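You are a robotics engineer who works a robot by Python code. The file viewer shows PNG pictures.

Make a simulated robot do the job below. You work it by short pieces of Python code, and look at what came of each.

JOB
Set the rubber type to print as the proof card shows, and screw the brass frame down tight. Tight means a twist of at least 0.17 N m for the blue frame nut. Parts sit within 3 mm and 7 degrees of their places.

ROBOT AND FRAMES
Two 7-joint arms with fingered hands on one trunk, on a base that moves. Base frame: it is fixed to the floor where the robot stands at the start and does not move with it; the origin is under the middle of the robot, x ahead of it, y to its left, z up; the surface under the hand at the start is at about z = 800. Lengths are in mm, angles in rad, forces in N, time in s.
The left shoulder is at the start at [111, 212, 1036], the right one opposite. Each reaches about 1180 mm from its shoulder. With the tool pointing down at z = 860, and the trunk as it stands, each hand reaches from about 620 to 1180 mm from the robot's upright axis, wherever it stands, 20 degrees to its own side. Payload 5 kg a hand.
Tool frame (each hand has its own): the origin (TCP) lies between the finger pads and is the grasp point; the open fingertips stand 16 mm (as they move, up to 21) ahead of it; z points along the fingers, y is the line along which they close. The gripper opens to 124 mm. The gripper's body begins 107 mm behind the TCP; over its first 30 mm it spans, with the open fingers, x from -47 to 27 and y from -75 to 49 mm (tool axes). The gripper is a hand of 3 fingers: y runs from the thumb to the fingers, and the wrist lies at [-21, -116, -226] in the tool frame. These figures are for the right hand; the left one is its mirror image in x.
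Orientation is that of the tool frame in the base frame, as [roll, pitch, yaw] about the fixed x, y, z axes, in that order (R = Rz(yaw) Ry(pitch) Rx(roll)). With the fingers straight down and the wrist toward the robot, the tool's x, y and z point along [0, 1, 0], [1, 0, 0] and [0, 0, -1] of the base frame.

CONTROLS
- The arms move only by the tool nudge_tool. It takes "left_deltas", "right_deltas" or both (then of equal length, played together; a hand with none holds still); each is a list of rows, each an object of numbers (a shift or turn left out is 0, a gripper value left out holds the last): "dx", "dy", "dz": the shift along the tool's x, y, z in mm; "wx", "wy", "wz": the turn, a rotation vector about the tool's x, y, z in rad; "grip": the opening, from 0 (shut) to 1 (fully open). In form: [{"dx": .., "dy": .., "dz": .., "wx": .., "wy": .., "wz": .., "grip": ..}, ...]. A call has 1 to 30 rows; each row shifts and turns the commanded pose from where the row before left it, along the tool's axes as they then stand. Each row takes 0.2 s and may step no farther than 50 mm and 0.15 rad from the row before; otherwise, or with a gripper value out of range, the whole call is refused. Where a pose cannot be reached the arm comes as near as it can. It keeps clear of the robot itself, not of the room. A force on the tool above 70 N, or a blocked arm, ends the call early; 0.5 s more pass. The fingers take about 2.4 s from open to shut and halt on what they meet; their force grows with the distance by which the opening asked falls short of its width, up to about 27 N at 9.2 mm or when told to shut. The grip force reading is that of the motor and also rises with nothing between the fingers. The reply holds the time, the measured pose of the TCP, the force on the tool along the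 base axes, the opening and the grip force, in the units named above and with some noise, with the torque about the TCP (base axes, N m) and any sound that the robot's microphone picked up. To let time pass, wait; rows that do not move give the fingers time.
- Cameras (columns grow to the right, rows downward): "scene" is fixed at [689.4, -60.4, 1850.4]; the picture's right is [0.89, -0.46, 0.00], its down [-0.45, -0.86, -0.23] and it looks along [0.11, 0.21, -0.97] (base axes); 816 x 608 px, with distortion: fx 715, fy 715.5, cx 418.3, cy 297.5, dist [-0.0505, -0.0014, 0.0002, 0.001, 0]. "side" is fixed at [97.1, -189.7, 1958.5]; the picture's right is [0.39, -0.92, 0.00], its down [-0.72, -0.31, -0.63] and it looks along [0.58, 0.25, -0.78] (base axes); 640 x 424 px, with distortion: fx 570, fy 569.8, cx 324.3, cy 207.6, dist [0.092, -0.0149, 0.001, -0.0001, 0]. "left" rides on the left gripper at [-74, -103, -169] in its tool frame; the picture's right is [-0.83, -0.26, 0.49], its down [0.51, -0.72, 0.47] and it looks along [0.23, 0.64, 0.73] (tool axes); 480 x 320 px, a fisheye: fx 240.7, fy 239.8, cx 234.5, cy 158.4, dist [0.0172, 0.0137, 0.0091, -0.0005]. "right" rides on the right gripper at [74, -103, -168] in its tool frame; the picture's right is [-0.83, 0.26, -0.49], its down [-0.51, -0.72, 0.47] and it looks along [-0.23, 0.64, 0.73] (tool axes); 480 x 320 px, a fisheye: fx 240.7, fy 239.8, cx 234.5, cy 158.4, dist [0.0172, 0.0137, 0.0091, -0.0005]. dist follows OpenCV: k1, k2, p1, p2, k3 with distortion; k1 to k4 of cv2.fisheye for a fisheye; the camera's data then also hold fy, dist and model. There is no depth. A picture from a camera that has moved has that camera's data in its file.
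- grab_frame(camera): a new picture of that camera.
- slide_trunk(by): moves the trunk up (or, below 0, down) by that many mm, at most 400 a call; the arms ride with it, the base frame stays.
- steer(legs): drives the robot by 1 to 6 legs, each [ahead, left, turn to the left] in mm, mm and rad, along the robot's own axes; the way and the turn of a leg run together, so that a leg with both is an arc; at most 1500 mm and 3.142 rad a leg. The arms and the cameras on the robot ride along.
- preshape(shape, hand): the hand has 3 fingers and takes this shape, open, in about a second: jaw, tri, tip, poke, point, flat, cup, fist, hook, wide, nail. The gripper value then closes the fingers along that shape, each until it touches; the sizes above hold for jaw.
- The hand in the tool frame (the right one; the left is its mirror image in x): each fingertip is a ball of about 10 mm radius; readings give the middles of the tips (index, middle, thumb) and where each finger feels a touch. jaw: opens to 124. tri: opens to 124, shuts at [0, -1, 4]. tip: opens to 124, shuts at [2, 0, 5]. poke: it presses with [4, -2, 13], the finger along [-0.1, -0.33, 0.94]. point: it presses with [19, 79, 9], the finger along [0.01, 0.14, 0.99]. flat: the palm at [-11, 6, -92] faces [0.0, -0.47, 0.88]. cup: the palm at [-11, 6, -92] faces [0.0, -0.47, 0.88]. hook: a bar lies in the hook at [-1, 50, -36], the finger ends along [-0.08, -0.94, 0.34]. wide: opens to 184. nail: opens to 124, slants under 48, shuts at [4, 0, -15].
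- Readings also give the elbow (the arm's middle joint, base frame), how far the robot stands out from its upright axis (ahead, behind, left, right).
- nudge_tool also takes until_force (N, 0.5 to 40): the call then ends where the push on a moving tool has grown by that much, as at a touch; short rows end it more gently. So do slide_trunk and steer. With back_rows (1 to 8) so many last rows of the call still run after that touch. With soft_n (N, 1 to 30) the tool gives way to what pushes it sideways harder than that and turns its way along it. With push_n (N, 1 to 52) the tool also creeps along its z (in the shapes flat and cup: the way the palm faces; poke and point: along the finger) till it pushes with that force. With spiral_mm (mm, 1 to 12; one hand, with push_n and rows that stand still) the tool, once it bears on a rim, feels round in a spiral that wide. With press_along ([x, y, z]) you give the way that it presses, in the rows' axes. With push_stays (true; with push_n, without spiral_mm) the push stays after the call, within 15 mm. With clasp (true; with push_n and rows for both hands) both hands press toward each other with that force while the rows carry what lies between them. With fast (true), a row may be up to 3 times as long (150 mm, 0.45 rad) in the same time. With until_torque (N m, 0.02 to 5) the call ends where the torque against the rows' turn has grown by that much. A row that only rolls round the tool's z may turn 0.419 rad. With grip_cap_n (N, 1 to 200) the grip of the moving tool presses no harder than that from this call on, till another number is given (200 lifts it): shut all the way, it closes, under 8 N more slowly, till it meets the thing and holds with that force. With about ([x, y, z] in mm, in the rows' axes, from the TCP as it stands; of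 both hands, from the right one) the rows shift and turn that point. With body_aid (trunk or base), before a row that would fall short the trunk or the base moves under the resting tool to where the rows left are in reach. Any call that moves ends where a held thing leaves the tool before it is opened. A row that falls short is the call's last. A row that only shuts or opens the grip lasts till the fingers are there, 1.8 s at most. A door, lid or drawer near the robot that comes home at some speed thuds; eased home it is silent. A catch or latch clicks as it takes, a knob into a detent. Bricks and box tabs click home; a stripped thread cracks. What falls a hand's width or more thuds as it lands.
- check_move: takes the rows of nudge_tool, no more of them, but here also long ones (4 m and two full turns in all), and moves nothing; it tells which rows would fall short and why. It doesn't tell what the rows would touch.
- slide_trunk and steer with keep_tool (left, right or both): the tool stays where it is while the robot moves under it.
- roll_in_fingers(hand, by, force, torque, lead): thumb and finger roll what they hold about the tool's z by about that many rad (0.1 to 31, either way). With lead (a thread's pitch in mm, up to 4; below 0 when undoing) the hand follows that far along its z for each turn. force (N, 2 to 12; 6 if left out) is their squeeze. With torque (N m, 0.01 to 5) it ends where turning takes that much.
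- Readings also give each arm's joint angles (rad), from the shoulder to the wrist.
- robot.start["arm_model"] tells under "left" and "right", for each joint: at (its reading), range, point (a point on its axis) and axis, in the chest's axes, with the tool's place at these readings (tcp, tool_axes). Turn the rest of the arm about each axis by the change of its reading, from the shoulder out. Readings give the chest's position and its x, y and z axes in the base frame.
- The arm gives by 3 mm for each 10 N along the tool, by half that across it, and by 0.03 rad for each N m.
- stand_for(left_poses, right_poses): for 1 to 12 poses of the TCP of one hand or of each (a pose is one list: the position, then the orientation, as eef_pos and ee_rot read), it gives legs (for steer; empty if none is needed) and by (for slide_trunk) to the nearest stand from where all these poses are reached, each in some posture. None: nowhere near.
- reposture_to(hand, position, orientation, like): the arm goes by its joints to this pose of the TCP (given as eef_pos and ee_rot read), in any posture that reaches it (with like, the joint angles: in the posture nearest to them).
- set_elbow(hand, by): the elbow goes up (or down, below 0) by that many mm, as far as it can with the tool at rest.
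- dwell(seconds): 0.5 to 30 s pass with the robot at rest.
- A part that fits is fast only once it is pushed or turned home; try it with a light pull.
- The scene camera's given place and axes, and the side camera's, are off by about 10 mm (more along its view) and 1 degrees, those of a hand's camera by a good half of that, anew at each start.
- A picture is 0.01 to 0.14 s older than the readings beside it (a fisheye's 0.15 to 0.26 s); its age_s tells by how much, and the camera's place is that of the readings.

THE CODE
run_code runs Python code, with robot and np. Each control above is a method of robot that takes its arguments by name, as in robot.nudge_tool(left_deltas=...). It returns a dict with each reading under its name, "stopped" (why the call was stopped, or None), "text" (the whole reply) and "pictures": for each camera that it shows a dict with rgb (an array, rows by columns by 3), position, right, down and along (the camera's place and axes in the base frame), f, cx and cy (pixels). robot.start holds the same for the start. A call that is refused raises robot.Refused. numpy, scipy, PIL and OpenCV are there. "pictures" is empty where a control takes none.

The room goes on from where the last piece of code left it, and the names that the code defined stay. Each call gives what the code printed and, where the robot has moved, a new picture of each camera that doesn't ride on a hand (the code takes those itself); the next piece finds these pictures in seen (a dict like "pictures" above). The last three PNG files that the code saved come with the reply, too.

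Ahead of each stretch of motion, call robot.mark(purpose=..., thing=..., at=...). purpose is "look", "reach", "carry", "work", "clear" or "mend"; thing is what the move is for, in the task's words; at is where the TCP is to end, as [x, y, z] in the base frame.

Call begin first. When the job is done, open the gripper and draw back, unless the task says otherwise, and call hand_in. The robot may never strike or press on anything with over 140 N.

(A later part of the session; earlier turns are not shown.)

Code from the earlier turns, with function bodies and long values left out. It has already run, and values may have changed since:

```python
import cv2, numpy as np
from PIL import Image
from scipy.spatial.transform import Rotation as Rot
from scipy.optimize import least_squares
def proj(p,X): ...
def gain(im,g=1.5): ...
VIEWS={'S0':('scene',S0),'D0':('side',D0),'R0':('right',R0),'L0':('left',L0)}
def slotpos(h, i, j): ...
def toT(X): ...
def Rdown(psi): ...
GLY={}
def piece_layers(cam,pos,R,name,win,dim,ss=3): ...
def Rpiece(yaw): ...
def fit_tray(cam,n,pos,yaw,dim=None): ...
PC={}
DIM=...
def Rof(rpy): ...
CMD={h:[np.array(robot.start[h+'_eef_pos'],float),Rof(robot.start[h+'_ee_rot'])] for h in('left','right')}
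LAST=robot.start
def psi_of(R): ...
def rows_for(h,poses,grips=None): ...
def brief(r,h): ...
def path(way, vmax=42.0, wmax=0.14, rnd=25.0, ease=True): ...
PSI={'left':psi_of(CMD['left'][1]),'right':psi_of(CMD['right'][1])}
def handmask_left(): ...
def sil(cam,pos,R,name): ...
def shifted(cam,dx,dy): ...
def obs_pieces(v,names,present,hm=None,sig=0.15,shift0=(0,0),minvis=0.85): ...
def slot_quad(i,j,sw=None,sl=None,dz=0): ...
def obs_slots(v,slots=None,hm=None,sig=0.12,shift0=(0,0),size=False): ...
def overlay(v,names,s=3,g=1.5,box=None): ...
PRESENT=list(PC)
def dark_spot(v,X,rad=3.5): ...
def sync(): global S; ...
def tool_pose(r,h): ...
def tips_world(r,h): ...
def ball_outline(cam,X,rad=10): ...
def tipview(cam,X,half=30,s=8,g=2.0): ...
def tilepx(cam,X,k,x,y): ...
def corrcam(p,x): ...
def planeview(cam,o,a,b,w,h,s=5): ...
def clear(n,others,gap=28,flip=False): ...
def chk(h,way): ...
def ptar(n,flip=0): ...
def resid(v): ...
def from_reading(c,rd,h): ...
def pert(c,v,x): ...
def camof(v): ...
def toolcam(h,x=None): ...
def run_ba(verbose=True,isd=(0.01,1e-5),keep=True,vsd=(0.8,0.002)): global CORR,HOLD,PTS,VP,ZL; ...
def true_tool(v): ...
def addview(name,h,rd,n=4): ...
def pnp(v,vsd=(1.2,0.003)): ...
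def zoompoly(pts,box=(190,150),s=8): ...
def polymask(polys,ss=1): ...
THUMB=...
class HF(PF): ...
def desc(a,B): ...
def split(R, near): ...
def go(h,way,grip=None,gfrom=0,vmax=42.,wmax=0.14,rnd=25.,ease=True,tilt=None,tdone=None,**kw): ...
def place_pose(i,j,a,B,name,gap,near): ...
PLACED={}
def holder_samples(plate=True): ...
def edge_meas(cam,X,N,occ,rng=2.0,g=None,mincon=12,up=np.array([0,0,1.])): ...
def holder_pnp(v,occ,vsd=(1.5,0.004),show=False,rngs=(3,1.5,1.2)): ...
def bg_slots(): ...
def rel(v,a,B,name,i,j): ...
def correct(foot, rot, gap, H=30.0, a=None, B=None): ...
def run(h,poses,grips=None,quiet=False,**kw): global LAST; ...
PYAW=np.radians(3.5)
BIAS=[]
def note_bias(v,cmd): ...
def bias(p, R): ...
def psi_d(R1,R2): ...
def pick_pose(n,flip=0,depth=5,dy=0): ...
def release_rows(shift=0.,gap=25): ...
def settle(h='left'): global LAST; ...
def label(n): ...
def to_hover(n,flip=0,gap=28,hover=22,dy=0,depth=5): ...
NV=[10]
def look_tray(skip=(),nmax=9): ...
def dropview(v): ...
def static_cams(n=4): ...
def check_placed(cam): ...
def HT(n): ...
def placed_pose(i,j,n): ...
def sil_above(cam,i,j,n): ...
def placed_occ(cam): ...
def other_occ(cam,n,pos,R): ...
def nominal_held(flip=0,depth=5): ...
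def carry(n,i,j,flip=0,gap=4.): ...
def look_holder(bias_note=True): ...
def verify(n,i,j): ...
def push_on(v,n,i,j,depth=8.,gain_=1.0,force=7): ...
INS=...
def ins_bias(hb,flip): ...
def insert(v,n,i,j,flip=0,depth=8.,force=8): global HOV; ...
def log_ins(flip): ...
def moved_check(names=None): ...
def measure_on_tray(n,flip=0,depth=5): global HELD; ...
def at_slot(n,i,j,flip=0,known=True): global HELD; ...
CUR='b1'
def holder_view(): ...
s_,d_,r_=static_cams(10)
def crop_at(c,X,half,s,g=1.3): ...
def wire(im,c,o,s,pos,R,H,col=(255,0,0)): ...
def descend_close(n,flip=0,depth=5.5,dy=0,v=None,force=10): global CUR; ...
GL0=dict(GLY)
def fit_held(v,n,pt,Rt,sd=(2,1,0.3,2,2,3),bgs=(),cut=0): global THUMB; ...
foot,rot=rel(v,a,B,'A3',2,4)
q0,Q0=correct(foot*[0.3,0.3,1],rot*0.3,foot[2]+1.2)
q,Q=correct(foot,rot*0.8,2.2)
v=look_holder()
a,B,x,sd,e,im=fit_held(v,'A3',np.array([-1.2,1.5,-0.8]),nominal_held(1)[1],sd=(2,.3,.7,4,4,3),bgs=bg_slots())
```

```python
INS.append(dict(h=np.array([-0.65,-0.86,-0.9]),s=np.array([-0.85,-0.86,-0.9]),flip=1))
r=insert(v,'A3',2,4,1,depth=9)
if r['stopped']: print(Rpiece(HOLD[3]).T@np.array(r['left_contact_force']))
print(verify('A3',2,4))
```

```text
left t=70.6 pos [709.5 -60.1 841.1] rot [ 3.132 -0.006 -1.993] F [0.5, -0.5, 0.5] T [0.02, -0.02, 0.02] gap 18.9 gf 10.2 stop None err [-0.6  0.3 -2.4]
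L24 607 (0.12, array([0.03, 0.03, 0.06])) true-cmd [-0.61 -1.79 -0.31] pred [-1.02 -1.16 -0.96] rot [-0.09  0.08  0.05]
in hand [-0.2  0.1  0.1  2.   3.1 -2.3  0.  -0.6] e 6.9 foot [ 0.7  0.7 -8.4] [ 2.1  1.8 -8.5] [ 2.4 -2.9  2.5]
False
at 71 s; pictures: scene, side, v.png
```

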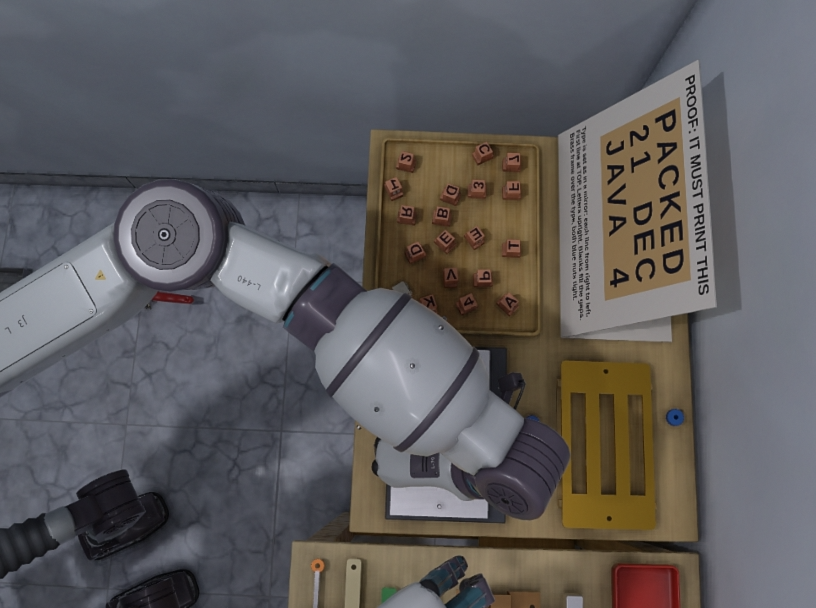

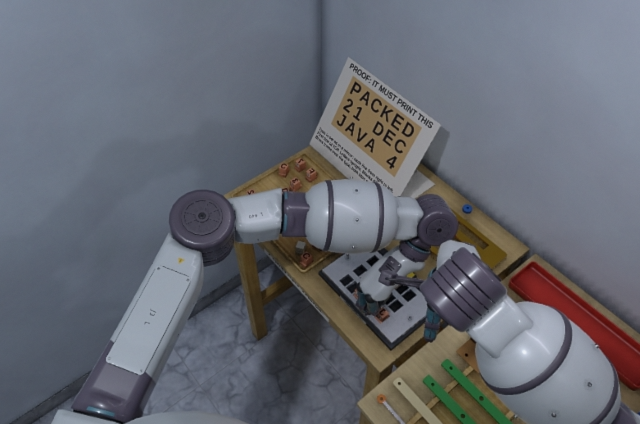

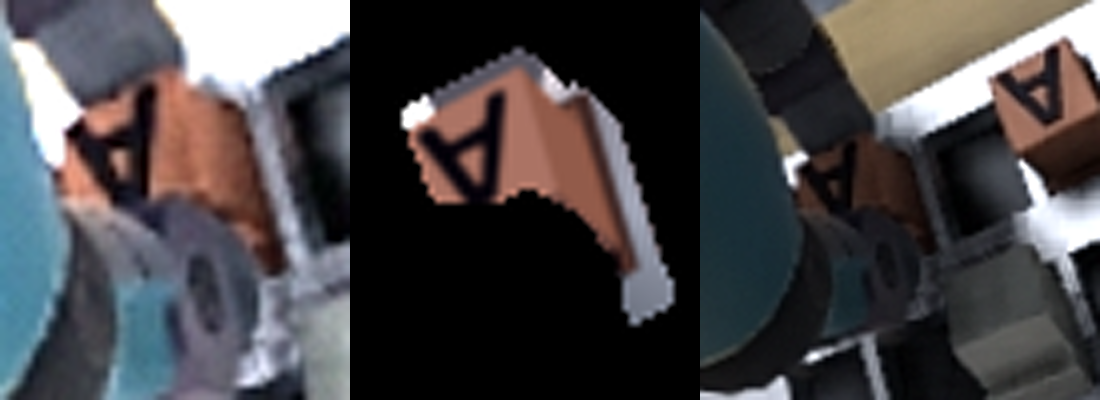

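```python
log_ins(1)
Rp=Rpiece(HOLD[3])
def bpose(x):
    R=Rp@Rot.from_euler('x',x[3],degrees=True).as_matrix(); return slotpos(HOLD,1,3)+Rp@x[:3],R
cams=[s_,r_,camof('L23'),camof('L24')]
x=np.array([0,-5,17.5,19.])
def top_edges(x):
    pos,R=bpose(x); X=[];N=[]
    for t in np.arange(-7,7.1,1.5):
        for a,n in(([10,t,0],[-1,0,0]),([-10,t,0],[1,0,0]),([t,10,0],[0,-1,0]),([t,-10,0],[0,1,0])): X.append(pos+R@a); N.append(R@n)
    return np.array(X),np.array(N),R[:,2]
for it in range(3):
    X,N,up=top_edges(x); M=[edge_meas(c,X,N,None,2.0,g=c['rgbf'][...,0],mincon=6,up=up) for c in cams]
    f=lambda y:np.concatenate([((proj(c,top_edges(y)[0])-m[1])*m[2]).sum(1)[m[0]]/0.3 for c,m in zip(cams,M)]+[[(y[3]-19)/2,y[0]/0.5]])
    r=least_squares(f,x,loss='cauchy'); x=r.x
print(x,[m[0].sum() for m in M]); BX=x.copy(); pos,R=bpose(x); print('bottom edges',[(Rp.T@(pos+R@[0,s,-24.3]-slotpos(HOLD,1,3))).round(1) for s in(-14,14)])
rows=[]
for c in cams:
    im,o=crop_at(c,pos,22,10,1.7 if c is cams[2] or c is cams[3] else 1.2); wire(im,c,o,10,pos,R,24.3); rows.append(im)
Image.fromarray(np.vstack([np.hstack(rows[:2]),np.hstack(rows[2:])])).save('a.png')
```

```text
[ 0.399 -6.401 16.181 22.427] [np.int64(12), np.int64(40), np.int64(23), np.int64(23)]
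bottom edges [array([  0.4, -10.1, -11.6]), array([ 0.4, 15.8, -0.9])]
at 71 s; pictures: a.png
```

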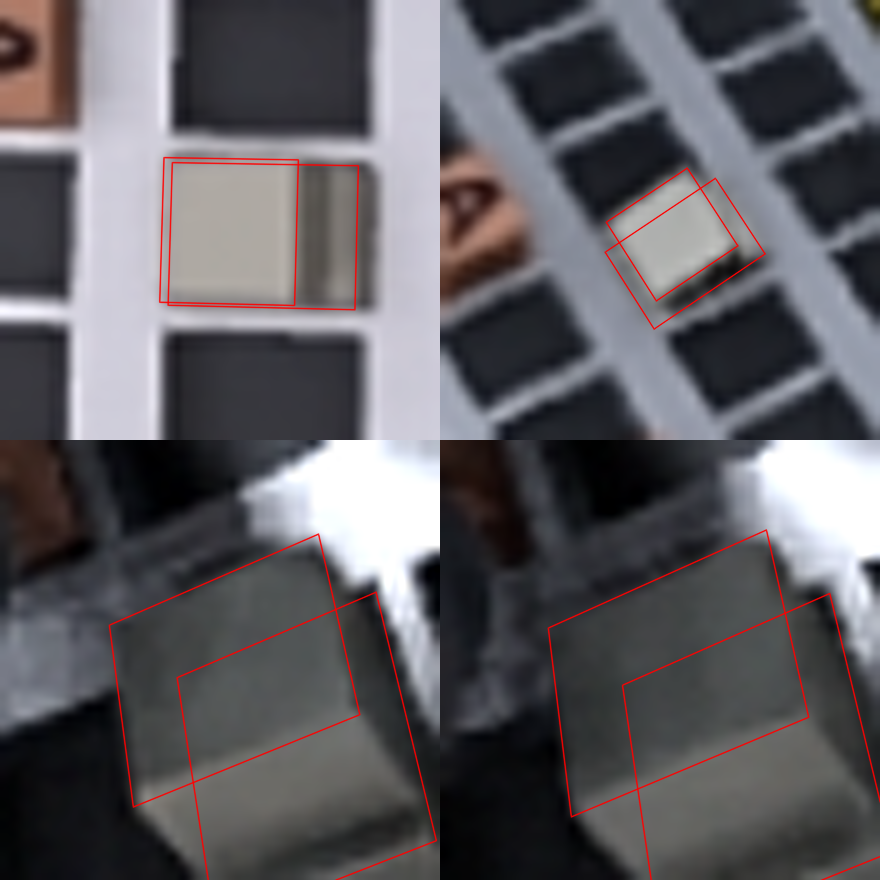

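```python
def bias(p,R):
    def ker(p1,R1,p2,R2):
        c=R1[:2,:2]@R2[:2,:2].T; K=np.zeros((3,3)); K[:2,:2]=0.5**2*c
        d2=np.sum((p1[:2]-p2[:2])**2)/170**2+(psi_d(R1,R2)/0.9)**2
        return K+np.eye(3)*(1.2**2+1.0**2*np.exp(-d2/2))
    n=len(BIAS); Kn=np.block([[ker(*a[0],*b[0]) for b in BIAS] for a in BIAS])+0.7**2*np.eye(3*n)
    y=np.concatenate([b[1][0]-b[0][0] for b in BIAS]); k=np.hstack([ker(p,R,*b[0]) for b in BIAS])
    return k@np.linalg.solve(Kn,y)
PINCH=np.array([-1.0,1.2,4.0])
release_rows(0,26); PLACED[2,4]='A3'
BX=np.array([0.4,-6.1,16.3,22.]); bpos,bR=bpose(BX)
RT=bR@Rp.T@Rdown(HOLD[3]-np.pi/2+PYAW)
gB_=bpos+bR@[0,1.0,-5.5]-RT@PINCH
psiB,tiltB=split(RT,HOLD[3]-np.pi/2); hov=gB_+[0,0,22]-bias(gB_,RT); c=CMD['left'][0]
way=[(np.r_[c[:2],872],PSI['left']),(np.r_[hov[:2],874],psiB),(hov,psiB)]
print(Rp.T@(gB_-slotpos(HOLD,1,3)),tiltB,chk('left',way)[:60])
robot.mark(purpose='mend',thing='blank',at=[float(x) for x in gB_])
r=go('left',way,grip=29/124,gfrom=3,rnd=12,tilt=tiltB,tdone=(0.2,0.85),wmax=0.125); settle()
print(LAST['left_joint angles'])
v=look_holder(); p,R=true_tool(v); print('blank in tool',R.T@(bpos-p))
Image.fromarray(overlay(v,PRESENT)).save('a.png')
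```

```text
[-0.859 -3.753 15.63 ] [-0.023  0.383 -0.   ] every row is in reach
left fingertips at the last pose, as n
left t=76.0 pos [753.9 -54.6 858.6] rot [ 3.116 -0.378 -0.416] F [-0.3, -0.4, -0.5] T [0.0, -0.01, -0.02] gap 29.4 gf 0.1 stop None err [-0.5  1.  -1.2]
[2.529, 0.593, -1.873, 1.738, 2.246, -0.752, -1.269]
L25 425 (0.12, array([0.04, 0.04, 0.08])) true-cmd [-0.37 -0.08 -0.98] pred [-0.61 -0.04 -0.08] rot [ 0.01  0.22 -0.03]
blank in tool [-10.05    0.69   18.018]
at 77 s; pictures: scene, side, a.png
```

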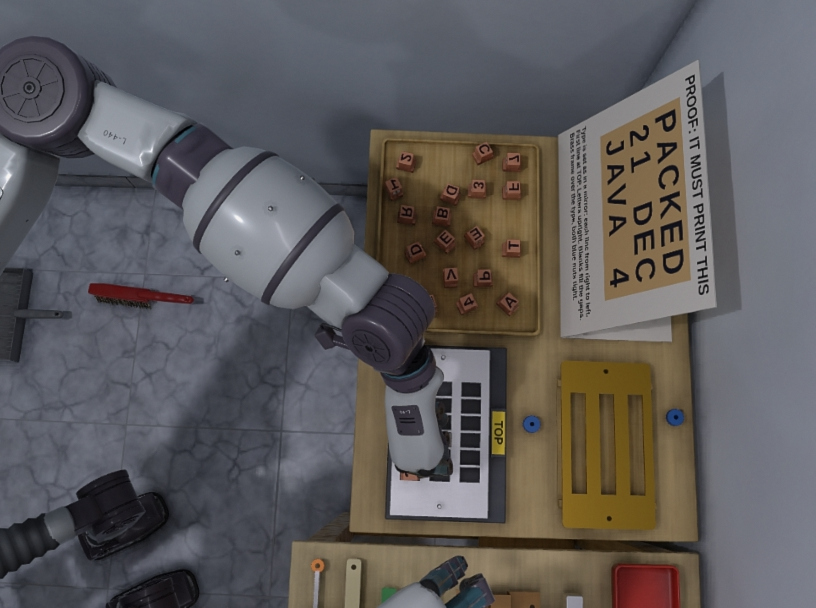

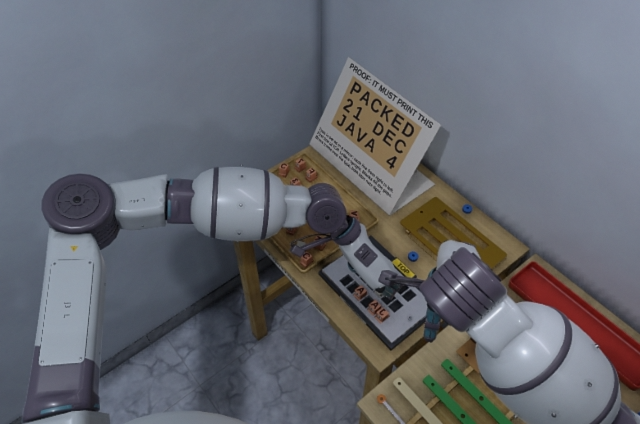

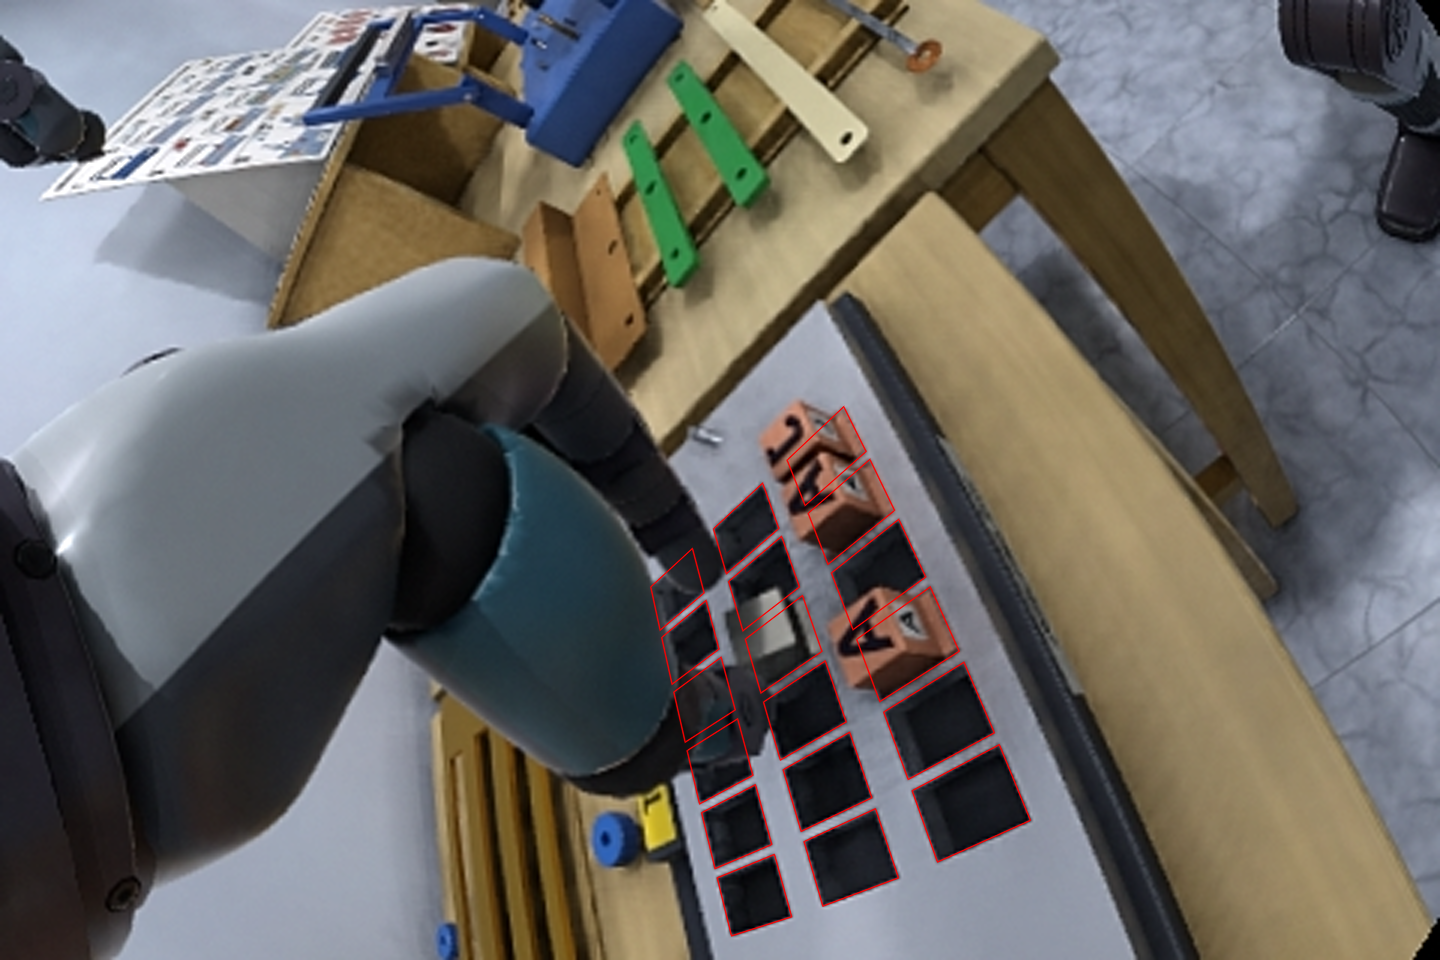

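```python
print('elbow',toT(np.array(LAST['left_elbow'])))
b=0.4*bias(gB_,RT)+0.6*(true_tool(v)[0]-CMD['left'][0]); g=gB_-b
r=go('left',[(g+[0,0,8],psiB),(g,psiB)],vmax=7,rnd=2,tilt=tiltB,until_force=4); print(r.get('left_touch'))
if not r['stopped']:
    r=run('left',[tuple(CMD['left'])],[0.0],grip_cap_n=8); print(r['left_fingertips'],r['left_touch'])
v=look_holder(False); p,R=true_tool(v); print('blank in tool',R.T@(bpos-p))
c=camof(v); im,o=crop_at(c,bpos,40,8,2.0); im2=im.copy(); wire(im2,c,o,8,bpos,bR,24.3); Image.fromarray(np.hstack([im,im2])).save('a.png')
```

```text
elbow [[-327.885 -451.22  1144.8  ]]
left t=78.0 pos [751.5 -55.9 836.3] rot [ 3.116 -0.378 -0.418] F [0.5, 0.9, -0.4] T [-0.01, 0.01, 0.0] gap 29.4 gf 0.1 stop None err [-2.7 -0.3 -2.3]
None
left t=79.0 pos [751.4 -56.2 836.8] rot [ 3.116 -0.378 -0.418] F [0.1, -0.7, 0.1] T [-0.03, 0.01, -0.01] gap 18.0 gf 8.4 stop None err [-2.8 -0.6 -1.8]
[[-2.8, 15.9, 5.5], [13.3, -4.7, -59.4], [0.1, -19.5, 2.4]] [[-1.8, 8.9, 4.3], None, [-1.1, -10.9, 3.2]]
L26 345 (0.13, array([0.05, 0.05, 0.08])) true-cmd [-2.3   0.1  -0.36] pred [-0.44 -0.07 -0.69] rot [-0.04  0.17 -0.06]
blank in tool [-0.509  0.508 -0.373]
at 79 s; pictures: scene, side, a.png
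```

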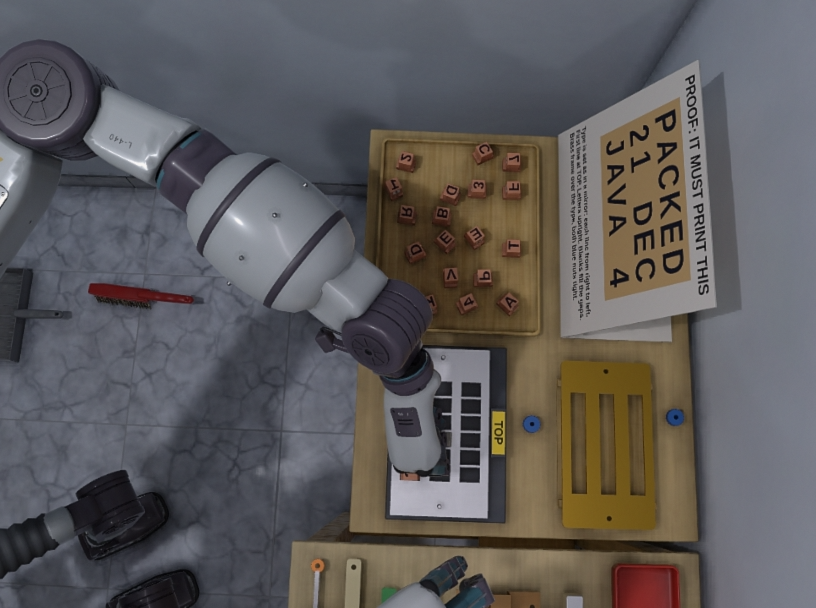

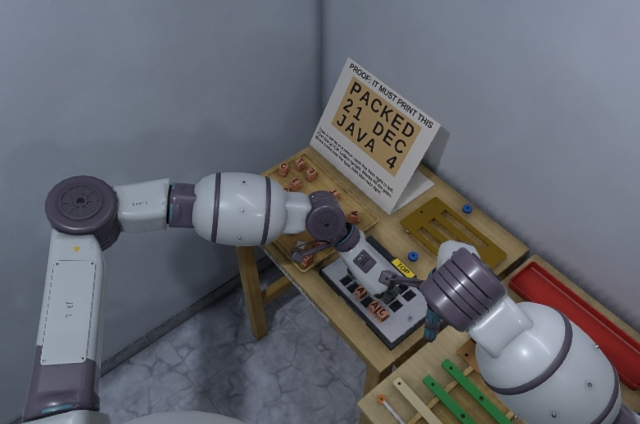

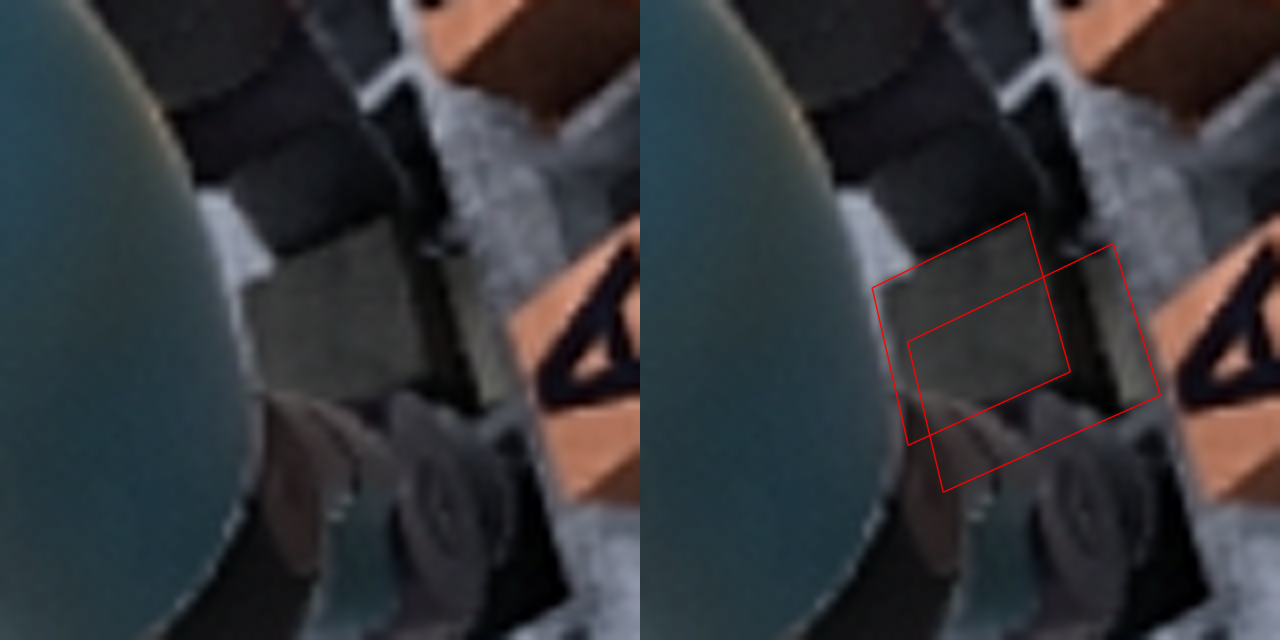

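```python
p,R=true_tool(v); HELD=(R.T@(bpos-p),R.T@bR); b0=p-CMD['left'][0]
e0=Rp.T@(bpos+bR@[0,14,-24.3]-slotpos(HOLD,1,3)); dRc=CMD['left'][1]@R.T
ps=[]
for th,dv,dz in((21,0,1.5),(18,0,2.3),(14,-0.3,2.7),(10,-0.8,2.9),(6,-1.4,3.1),(2.5,-1.7,3.2),(0,-1.8,3.3)):
    Rb=Rp@Rot.from_euler('x',th,degrees=True).as_matrix(); pb=slotpos(HOLD,1,3)+Rp@np.array([0.2,e0[1]+dv,e0[2]+dz])-Rb@[0,14,-24.3]
    Rt=Rb@HELD[1].T; ps.append((pb-Rt@HELD[0]-b0*(1-0.4*(22-th)/22),dRc@Rt))
robot.mark(purpose='mend',thing='blank',at=[float(x) for x in ps[-1][0]])
r=run('left',ps,until_force=6); print(r['left_touch']); settle()
v=look_holder(); print(rel(v,*HELD,'b1',1,3))
del PLACED[1,3]
a,B,x,sd,e,im=fit_held(v,'b1',*HELD,sd=(1,.4,1,4,6,3),bgs=bg_slots()); print(x.round(2),'e',round(e,1),rel(v,a,B,'b1',1,3))
c=camof(v); p,R=true_tool(v); im1,o=crop_at(c,p+R@a,40,8,2.0); im2=im1.copy(); wire(im2,c,o,8,p+R@a,R@B,24.3); Image.fromarray(np.hstack([im1,im2])).save('a.png'); Image.fromarray(im).save('h.png')
print(LAST['left_joint angles'])
```

```text
left t=81.0 pos [756.2 -58.6 847.3] rot [-3.141  0.004 -0.42 ] F [0.3, -0.6, 0.4] T [-0.01, 0.01, -0.03] gap 16.4 gf 8.4 stop None err [-2.6 -0.4 -1.3]
[[-1.6, 9.8, 4.5], None, [-0.8, -10.3, 3.0]]
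L27 386 (0.14, array([0.04, 0.04, 0.07])) true-cmd [-0.68 -0.7  -0.66] pred [-0.42 -0.08 -0.68] rot [ 0.39 -0.05  0.12]
(array([0.347, 1.154, 1.871]), array([-0.007,  0.487,  0.176]))
[-0.74  0.27  0.43 -0.87  4.35 -0.16  0.    0.  ] e 5.7 (array([0.909, 2.293, 1.514]), array([ 4.386, -0.11 ,  0.324]))
[2.496, 0.428, -1.876, 1.454, 2.433, -1.114, -1.215]
at 81 s; pictures: scene, side, a.png, h.png
```

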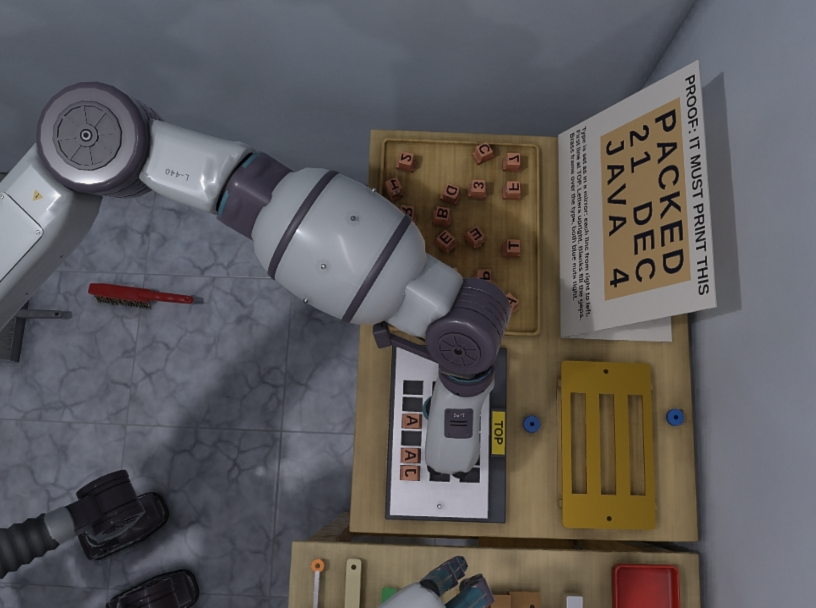

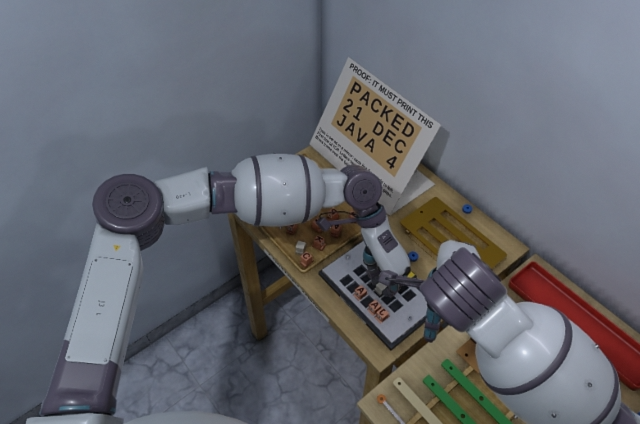

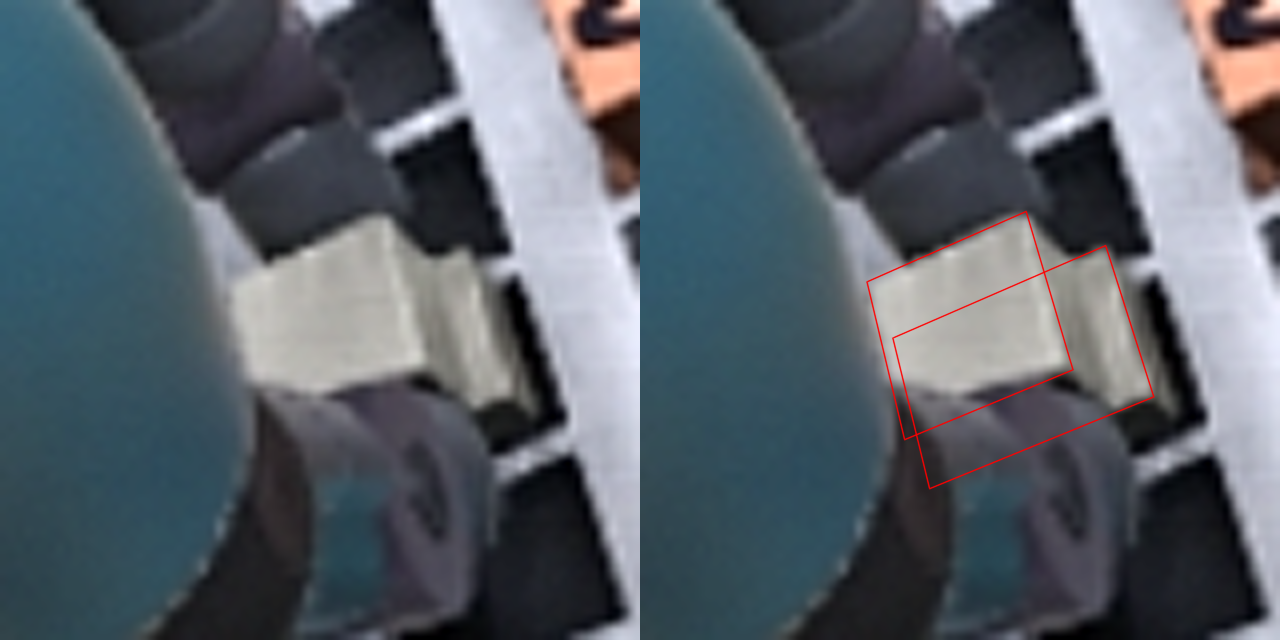

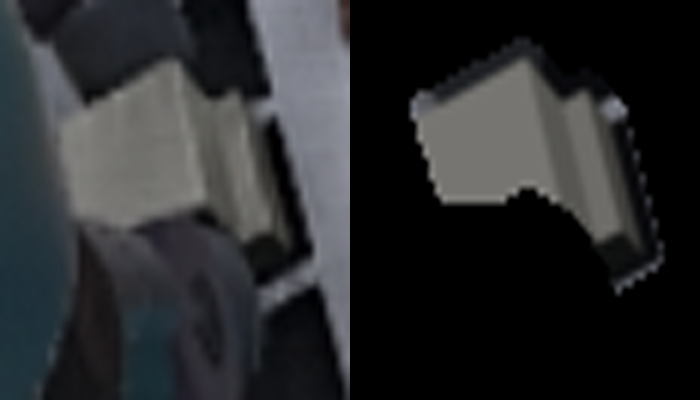

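```python
HELD=(a,B); foot,rot=rel(v,a,B,'b1',1,3)
q,Q=correct(foot*[0.85,0.95,1],rot*0.85,0,24.3)
gs=[1.8,1.5,0.4,-0.9,-2.2,-3.6,-5,-6.3,-7.3]
r=run('left',[(q+[0,0,g],Q) for g in gs],until_force=6); print(r['left_touch'],Rp.T@np.array(r['left_contact_force']))
print(verify('b1',1,3))
```

```text
left t=83.6 pos [756.7 -56.7 843. ] rot [-3.137  0.067 -0.424] F [0.6, -0.1, 1.4] T [-0.02, 0.0, -0.02] gap 16.4 gf 7.9 stop stopped in row 8 (left hand): the force on the tool changed by as much as was asked; the commanded pose now lies on the row's line, as far along as the tool got err [-1.9  0.6  0. ]
[[-2.2, 10.1, 4.5], None, [-1.0, -9.8, 3.5]] [-0.19   0.578  1.4  ]
L28 366 (0.13, array([0.04, 0.03, 0.07])) true-cmd [-0.9   0.14  0.41] pred [-0.53 -0.34 -0.67] rot [0.25 0.   0.1 ]
in hand [-0.1  0.9 -0.1  4.2  1.5 -0.7  0.   0. ] e 7.0 foot [-0.4 -0.5 -3. ] [-1.4 -0.  -2.8] [1.9 4.1 0.4]
False
at 84 s; pictures: scene, side, v.png
```

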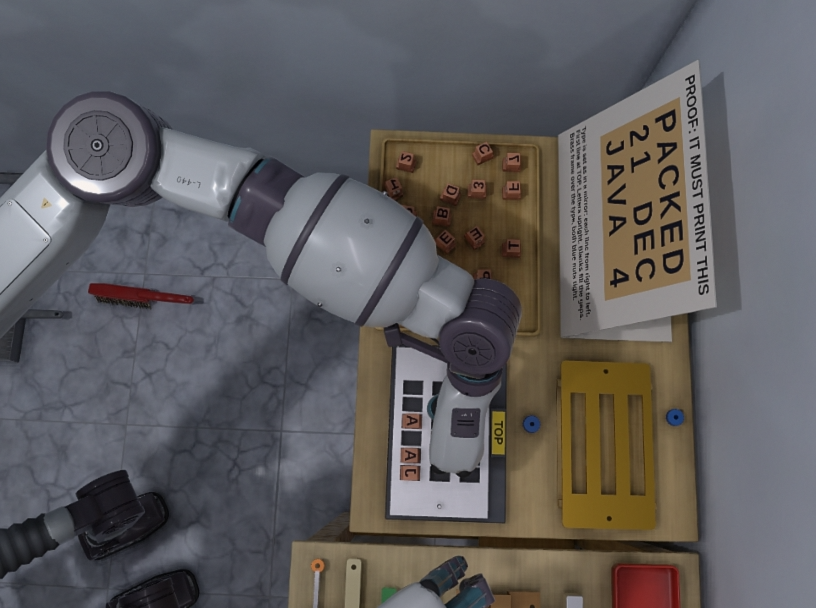

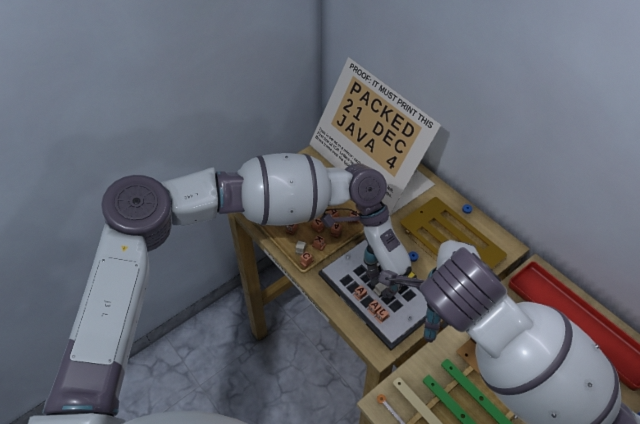

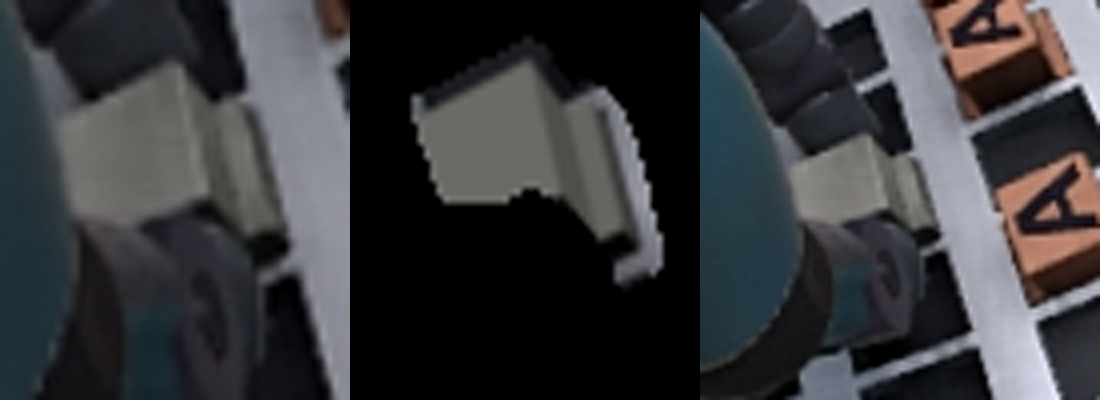

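```python
v='L%d'%NV[0]; c=camof(v); p,R=true_tool(v)
a,B,x,sd,e,im=fit_held(v,'b1',*HELD,sd=(1,.3,.7,3,4,3),bgs=bg_slots(),cut=2.5); print(x.round(2),'e',round(e,1),rel(v,a,B,'b1',1,3))
out=[]
for vv,(aa,BB) in(('L27',HELD),(v,(a,B))):
    c=camof(vv); p,R=true_tool(vv)
    im1,o=crop_at(c,p+R@[-6,0,14],28,12,2.4 if vv==v else 2.0); im2=im1.copy(); wire(im2,c,o,12,p+R@aa,R@BB,24.3)
    for q,col in((slot_quad(1,3),(0,255,0)),(np.array([(-10,-14,-24.3),(10,-14,-24.3),(10,14,-24.3),(-10,14,-24.3)])@(R@BB).T+p+R@aa,(0,200,255))):
        cv2.polylines(im2,[(((proj(c,q)-o+.5)*12-.5)*16).astype(np.int32)],True,col,1,cv2.LINE_AA,4)
    out.append(np.hstack([im1,im2]))
Image.fromarray(np.vstack(out)).save('a.png')
r=robot.dwell(seconds=0.6); print(Rp.T@np.array(r['left_mean force']),r['left_torque'],r['left_fingertips'],r['left_touch'])
```

```text
[-0.31  0.38 -0.72  3.17  1.64 -0.86  0.    0.  ] e 6.7 (array([-1.451, -0.091, -2.187]), array([2.14 , 3.139, 0.668]))
[-0.344  0.204  1.43 ] [0.01, -0.03, -0.02] [[-1.9, 17.4, 4.6], [13.3, -3.7, -71.6], [0.2, -17.8, 3.3]] [[-1.7, 10.1, 4.4], None, [-0.9, -9.9, 2.7]]
at 84 s; pictures: scene, side, a.png
```

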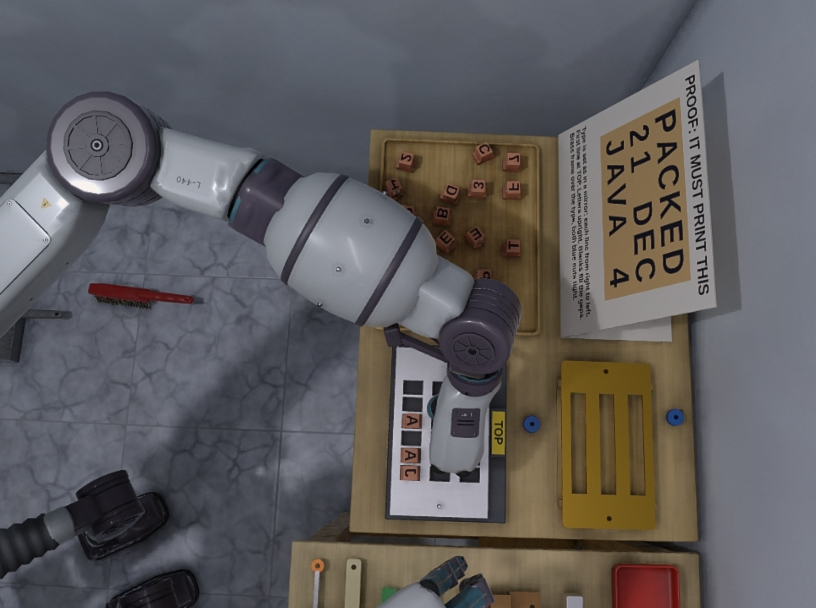

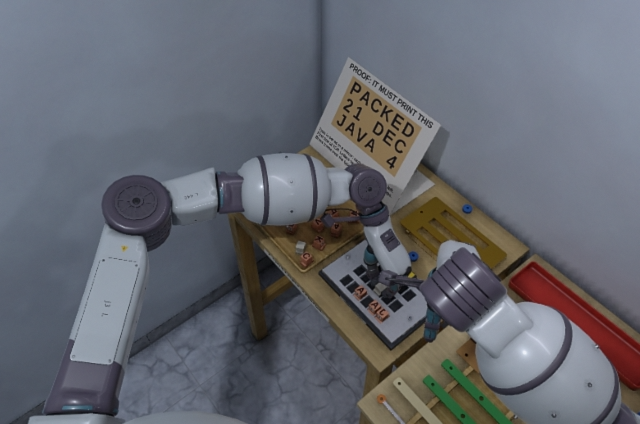

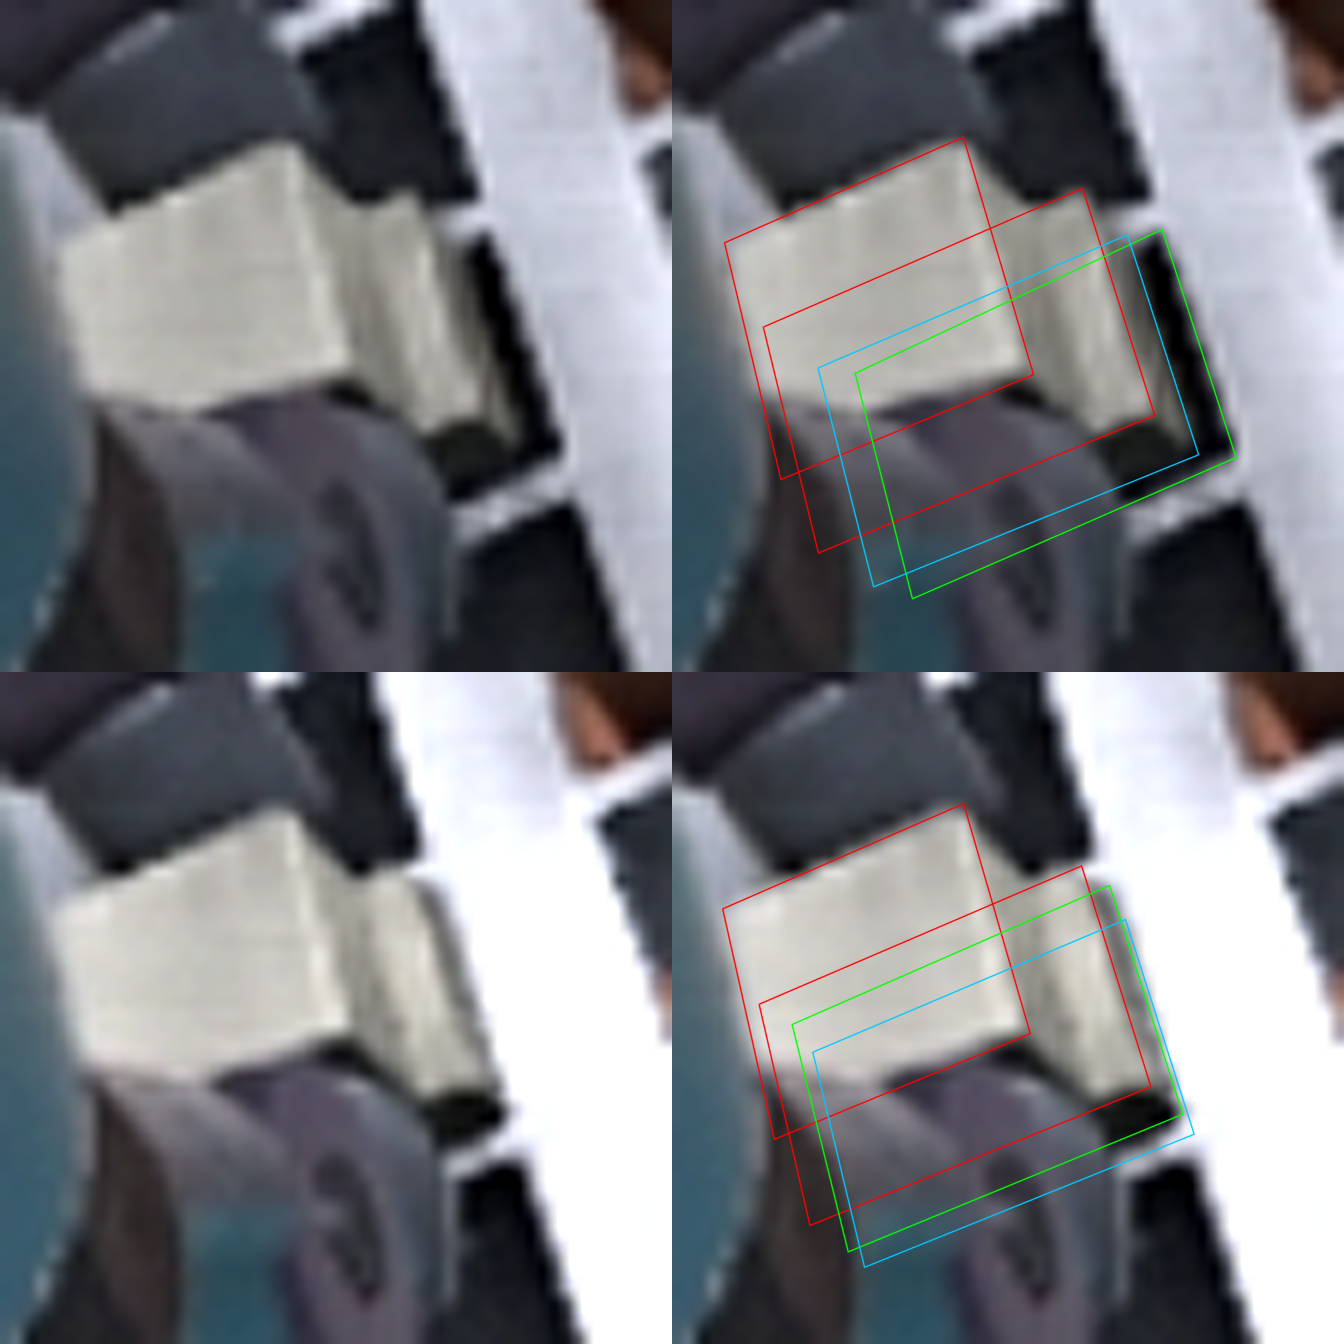

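```python
HELD=(a,B); p,Q=CMD['left']
ps=[(p+Rp@[du,dv,-dz],Q) for du,dv,dz in((1.0,0.2,-0.4),(1.6,0.3,-0.2),(1.5,0.3,0.8),(1.3,0.3,2),(1.1,0.3,3.2),(1.0,0.3,4.3),(1.0,0.3,5.2))]
r=run('left',ps,until_force=6); print(r['left_touch'],Rp.T@np.array(r['left_contact_force']))
print(verify('b1',1,3))
```

```text
left t=85.9 pos [757.9 -59.4 837.8] rot [-3.138  0.072 -0.424] F [-0.7, 0.2, 0.5] T [-0.02, -0.01, -0.04] gap 16.4 gf 7.8 stop None err [-0.5 -1.1  0. ]
[[-1.9, 8.7, 4.8], None, [-1.5, -9.9, 2.7]] [ 0.148 -0.713  0.5  ]
L29 358 (0.13, array([0.03, 0.03, 0.07])) true-cmd [-0.44 -0.18  0.94] pred [-0.53 -0.34 -0.68] rot [0.17 0.16 0.09]
in hand [ 0.1 -0.   0.3 -1.1 -1.3  0.   0.   0. ] e 7.2 foot [-0.3  0.7 -6.9] [ 0.2  0.3 -7.2] [0.8 1.8 0.7]
True
at 86 s; pictures: scene, side, v.png
```

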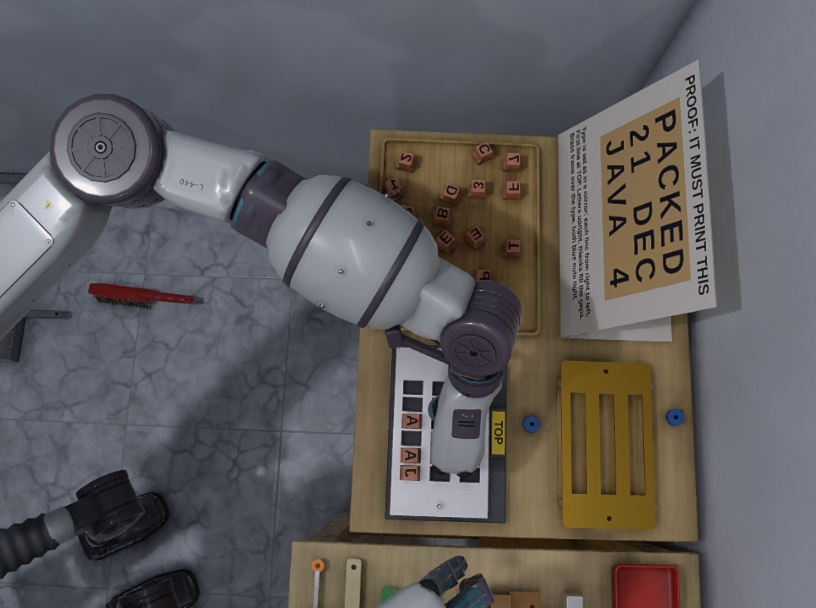

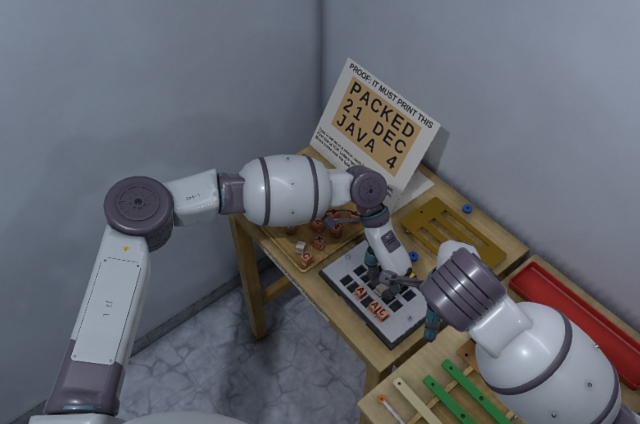

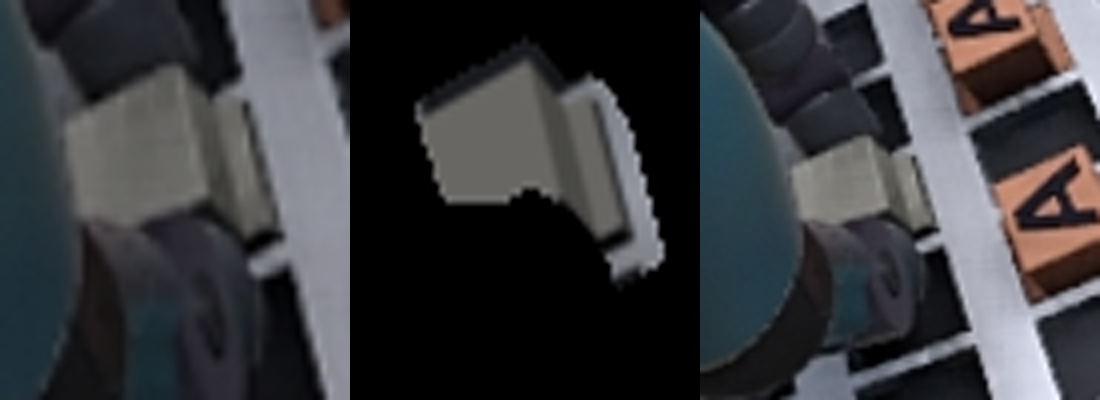

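```python
CUR='blank'; release_rows(0,26); PLACED[1,3]='b1'
to_hover('4',depth=5.5); settle(); print(LAST['left_joint angles'],toT(np.array(LAST['left_elbow'])))
v=look_tray(); note_bias(v,CMD['left'])
p,R=true_tool(v); print('4 in tool',R.T@(PC['4'][0]-p))
Image.fromarray(overlay(v,PRESENT,s=2)).save('a.png'); holder_view()
```

```text
left t=90.8 pos [880.  101.7 855.5] rot [ 3.133 -0.001 -1.531] F [0.3, 0.0, -0.5] T [-0.03, 0.01, -0.01] gap 27.2 gf 0.0 stop None err [-1.9 -0.6  0.4]
[2.491, 0.094, -2.25, 0.627, 2.532, -2.005, -2.667] [[-159.919 -288.751 1125.9  ]]
L30 pnp (11, np.float64(0.10495607522709868)) true-cmd [-0.77 -1.6   0.19] pred [-0.81 -0.83 -0.79] rot [-0.13  0.47  0.04]
4 in tool [-1.818  1.033 22.226]
at 91 s; pictures: scene, side, a.png, hv.png
```

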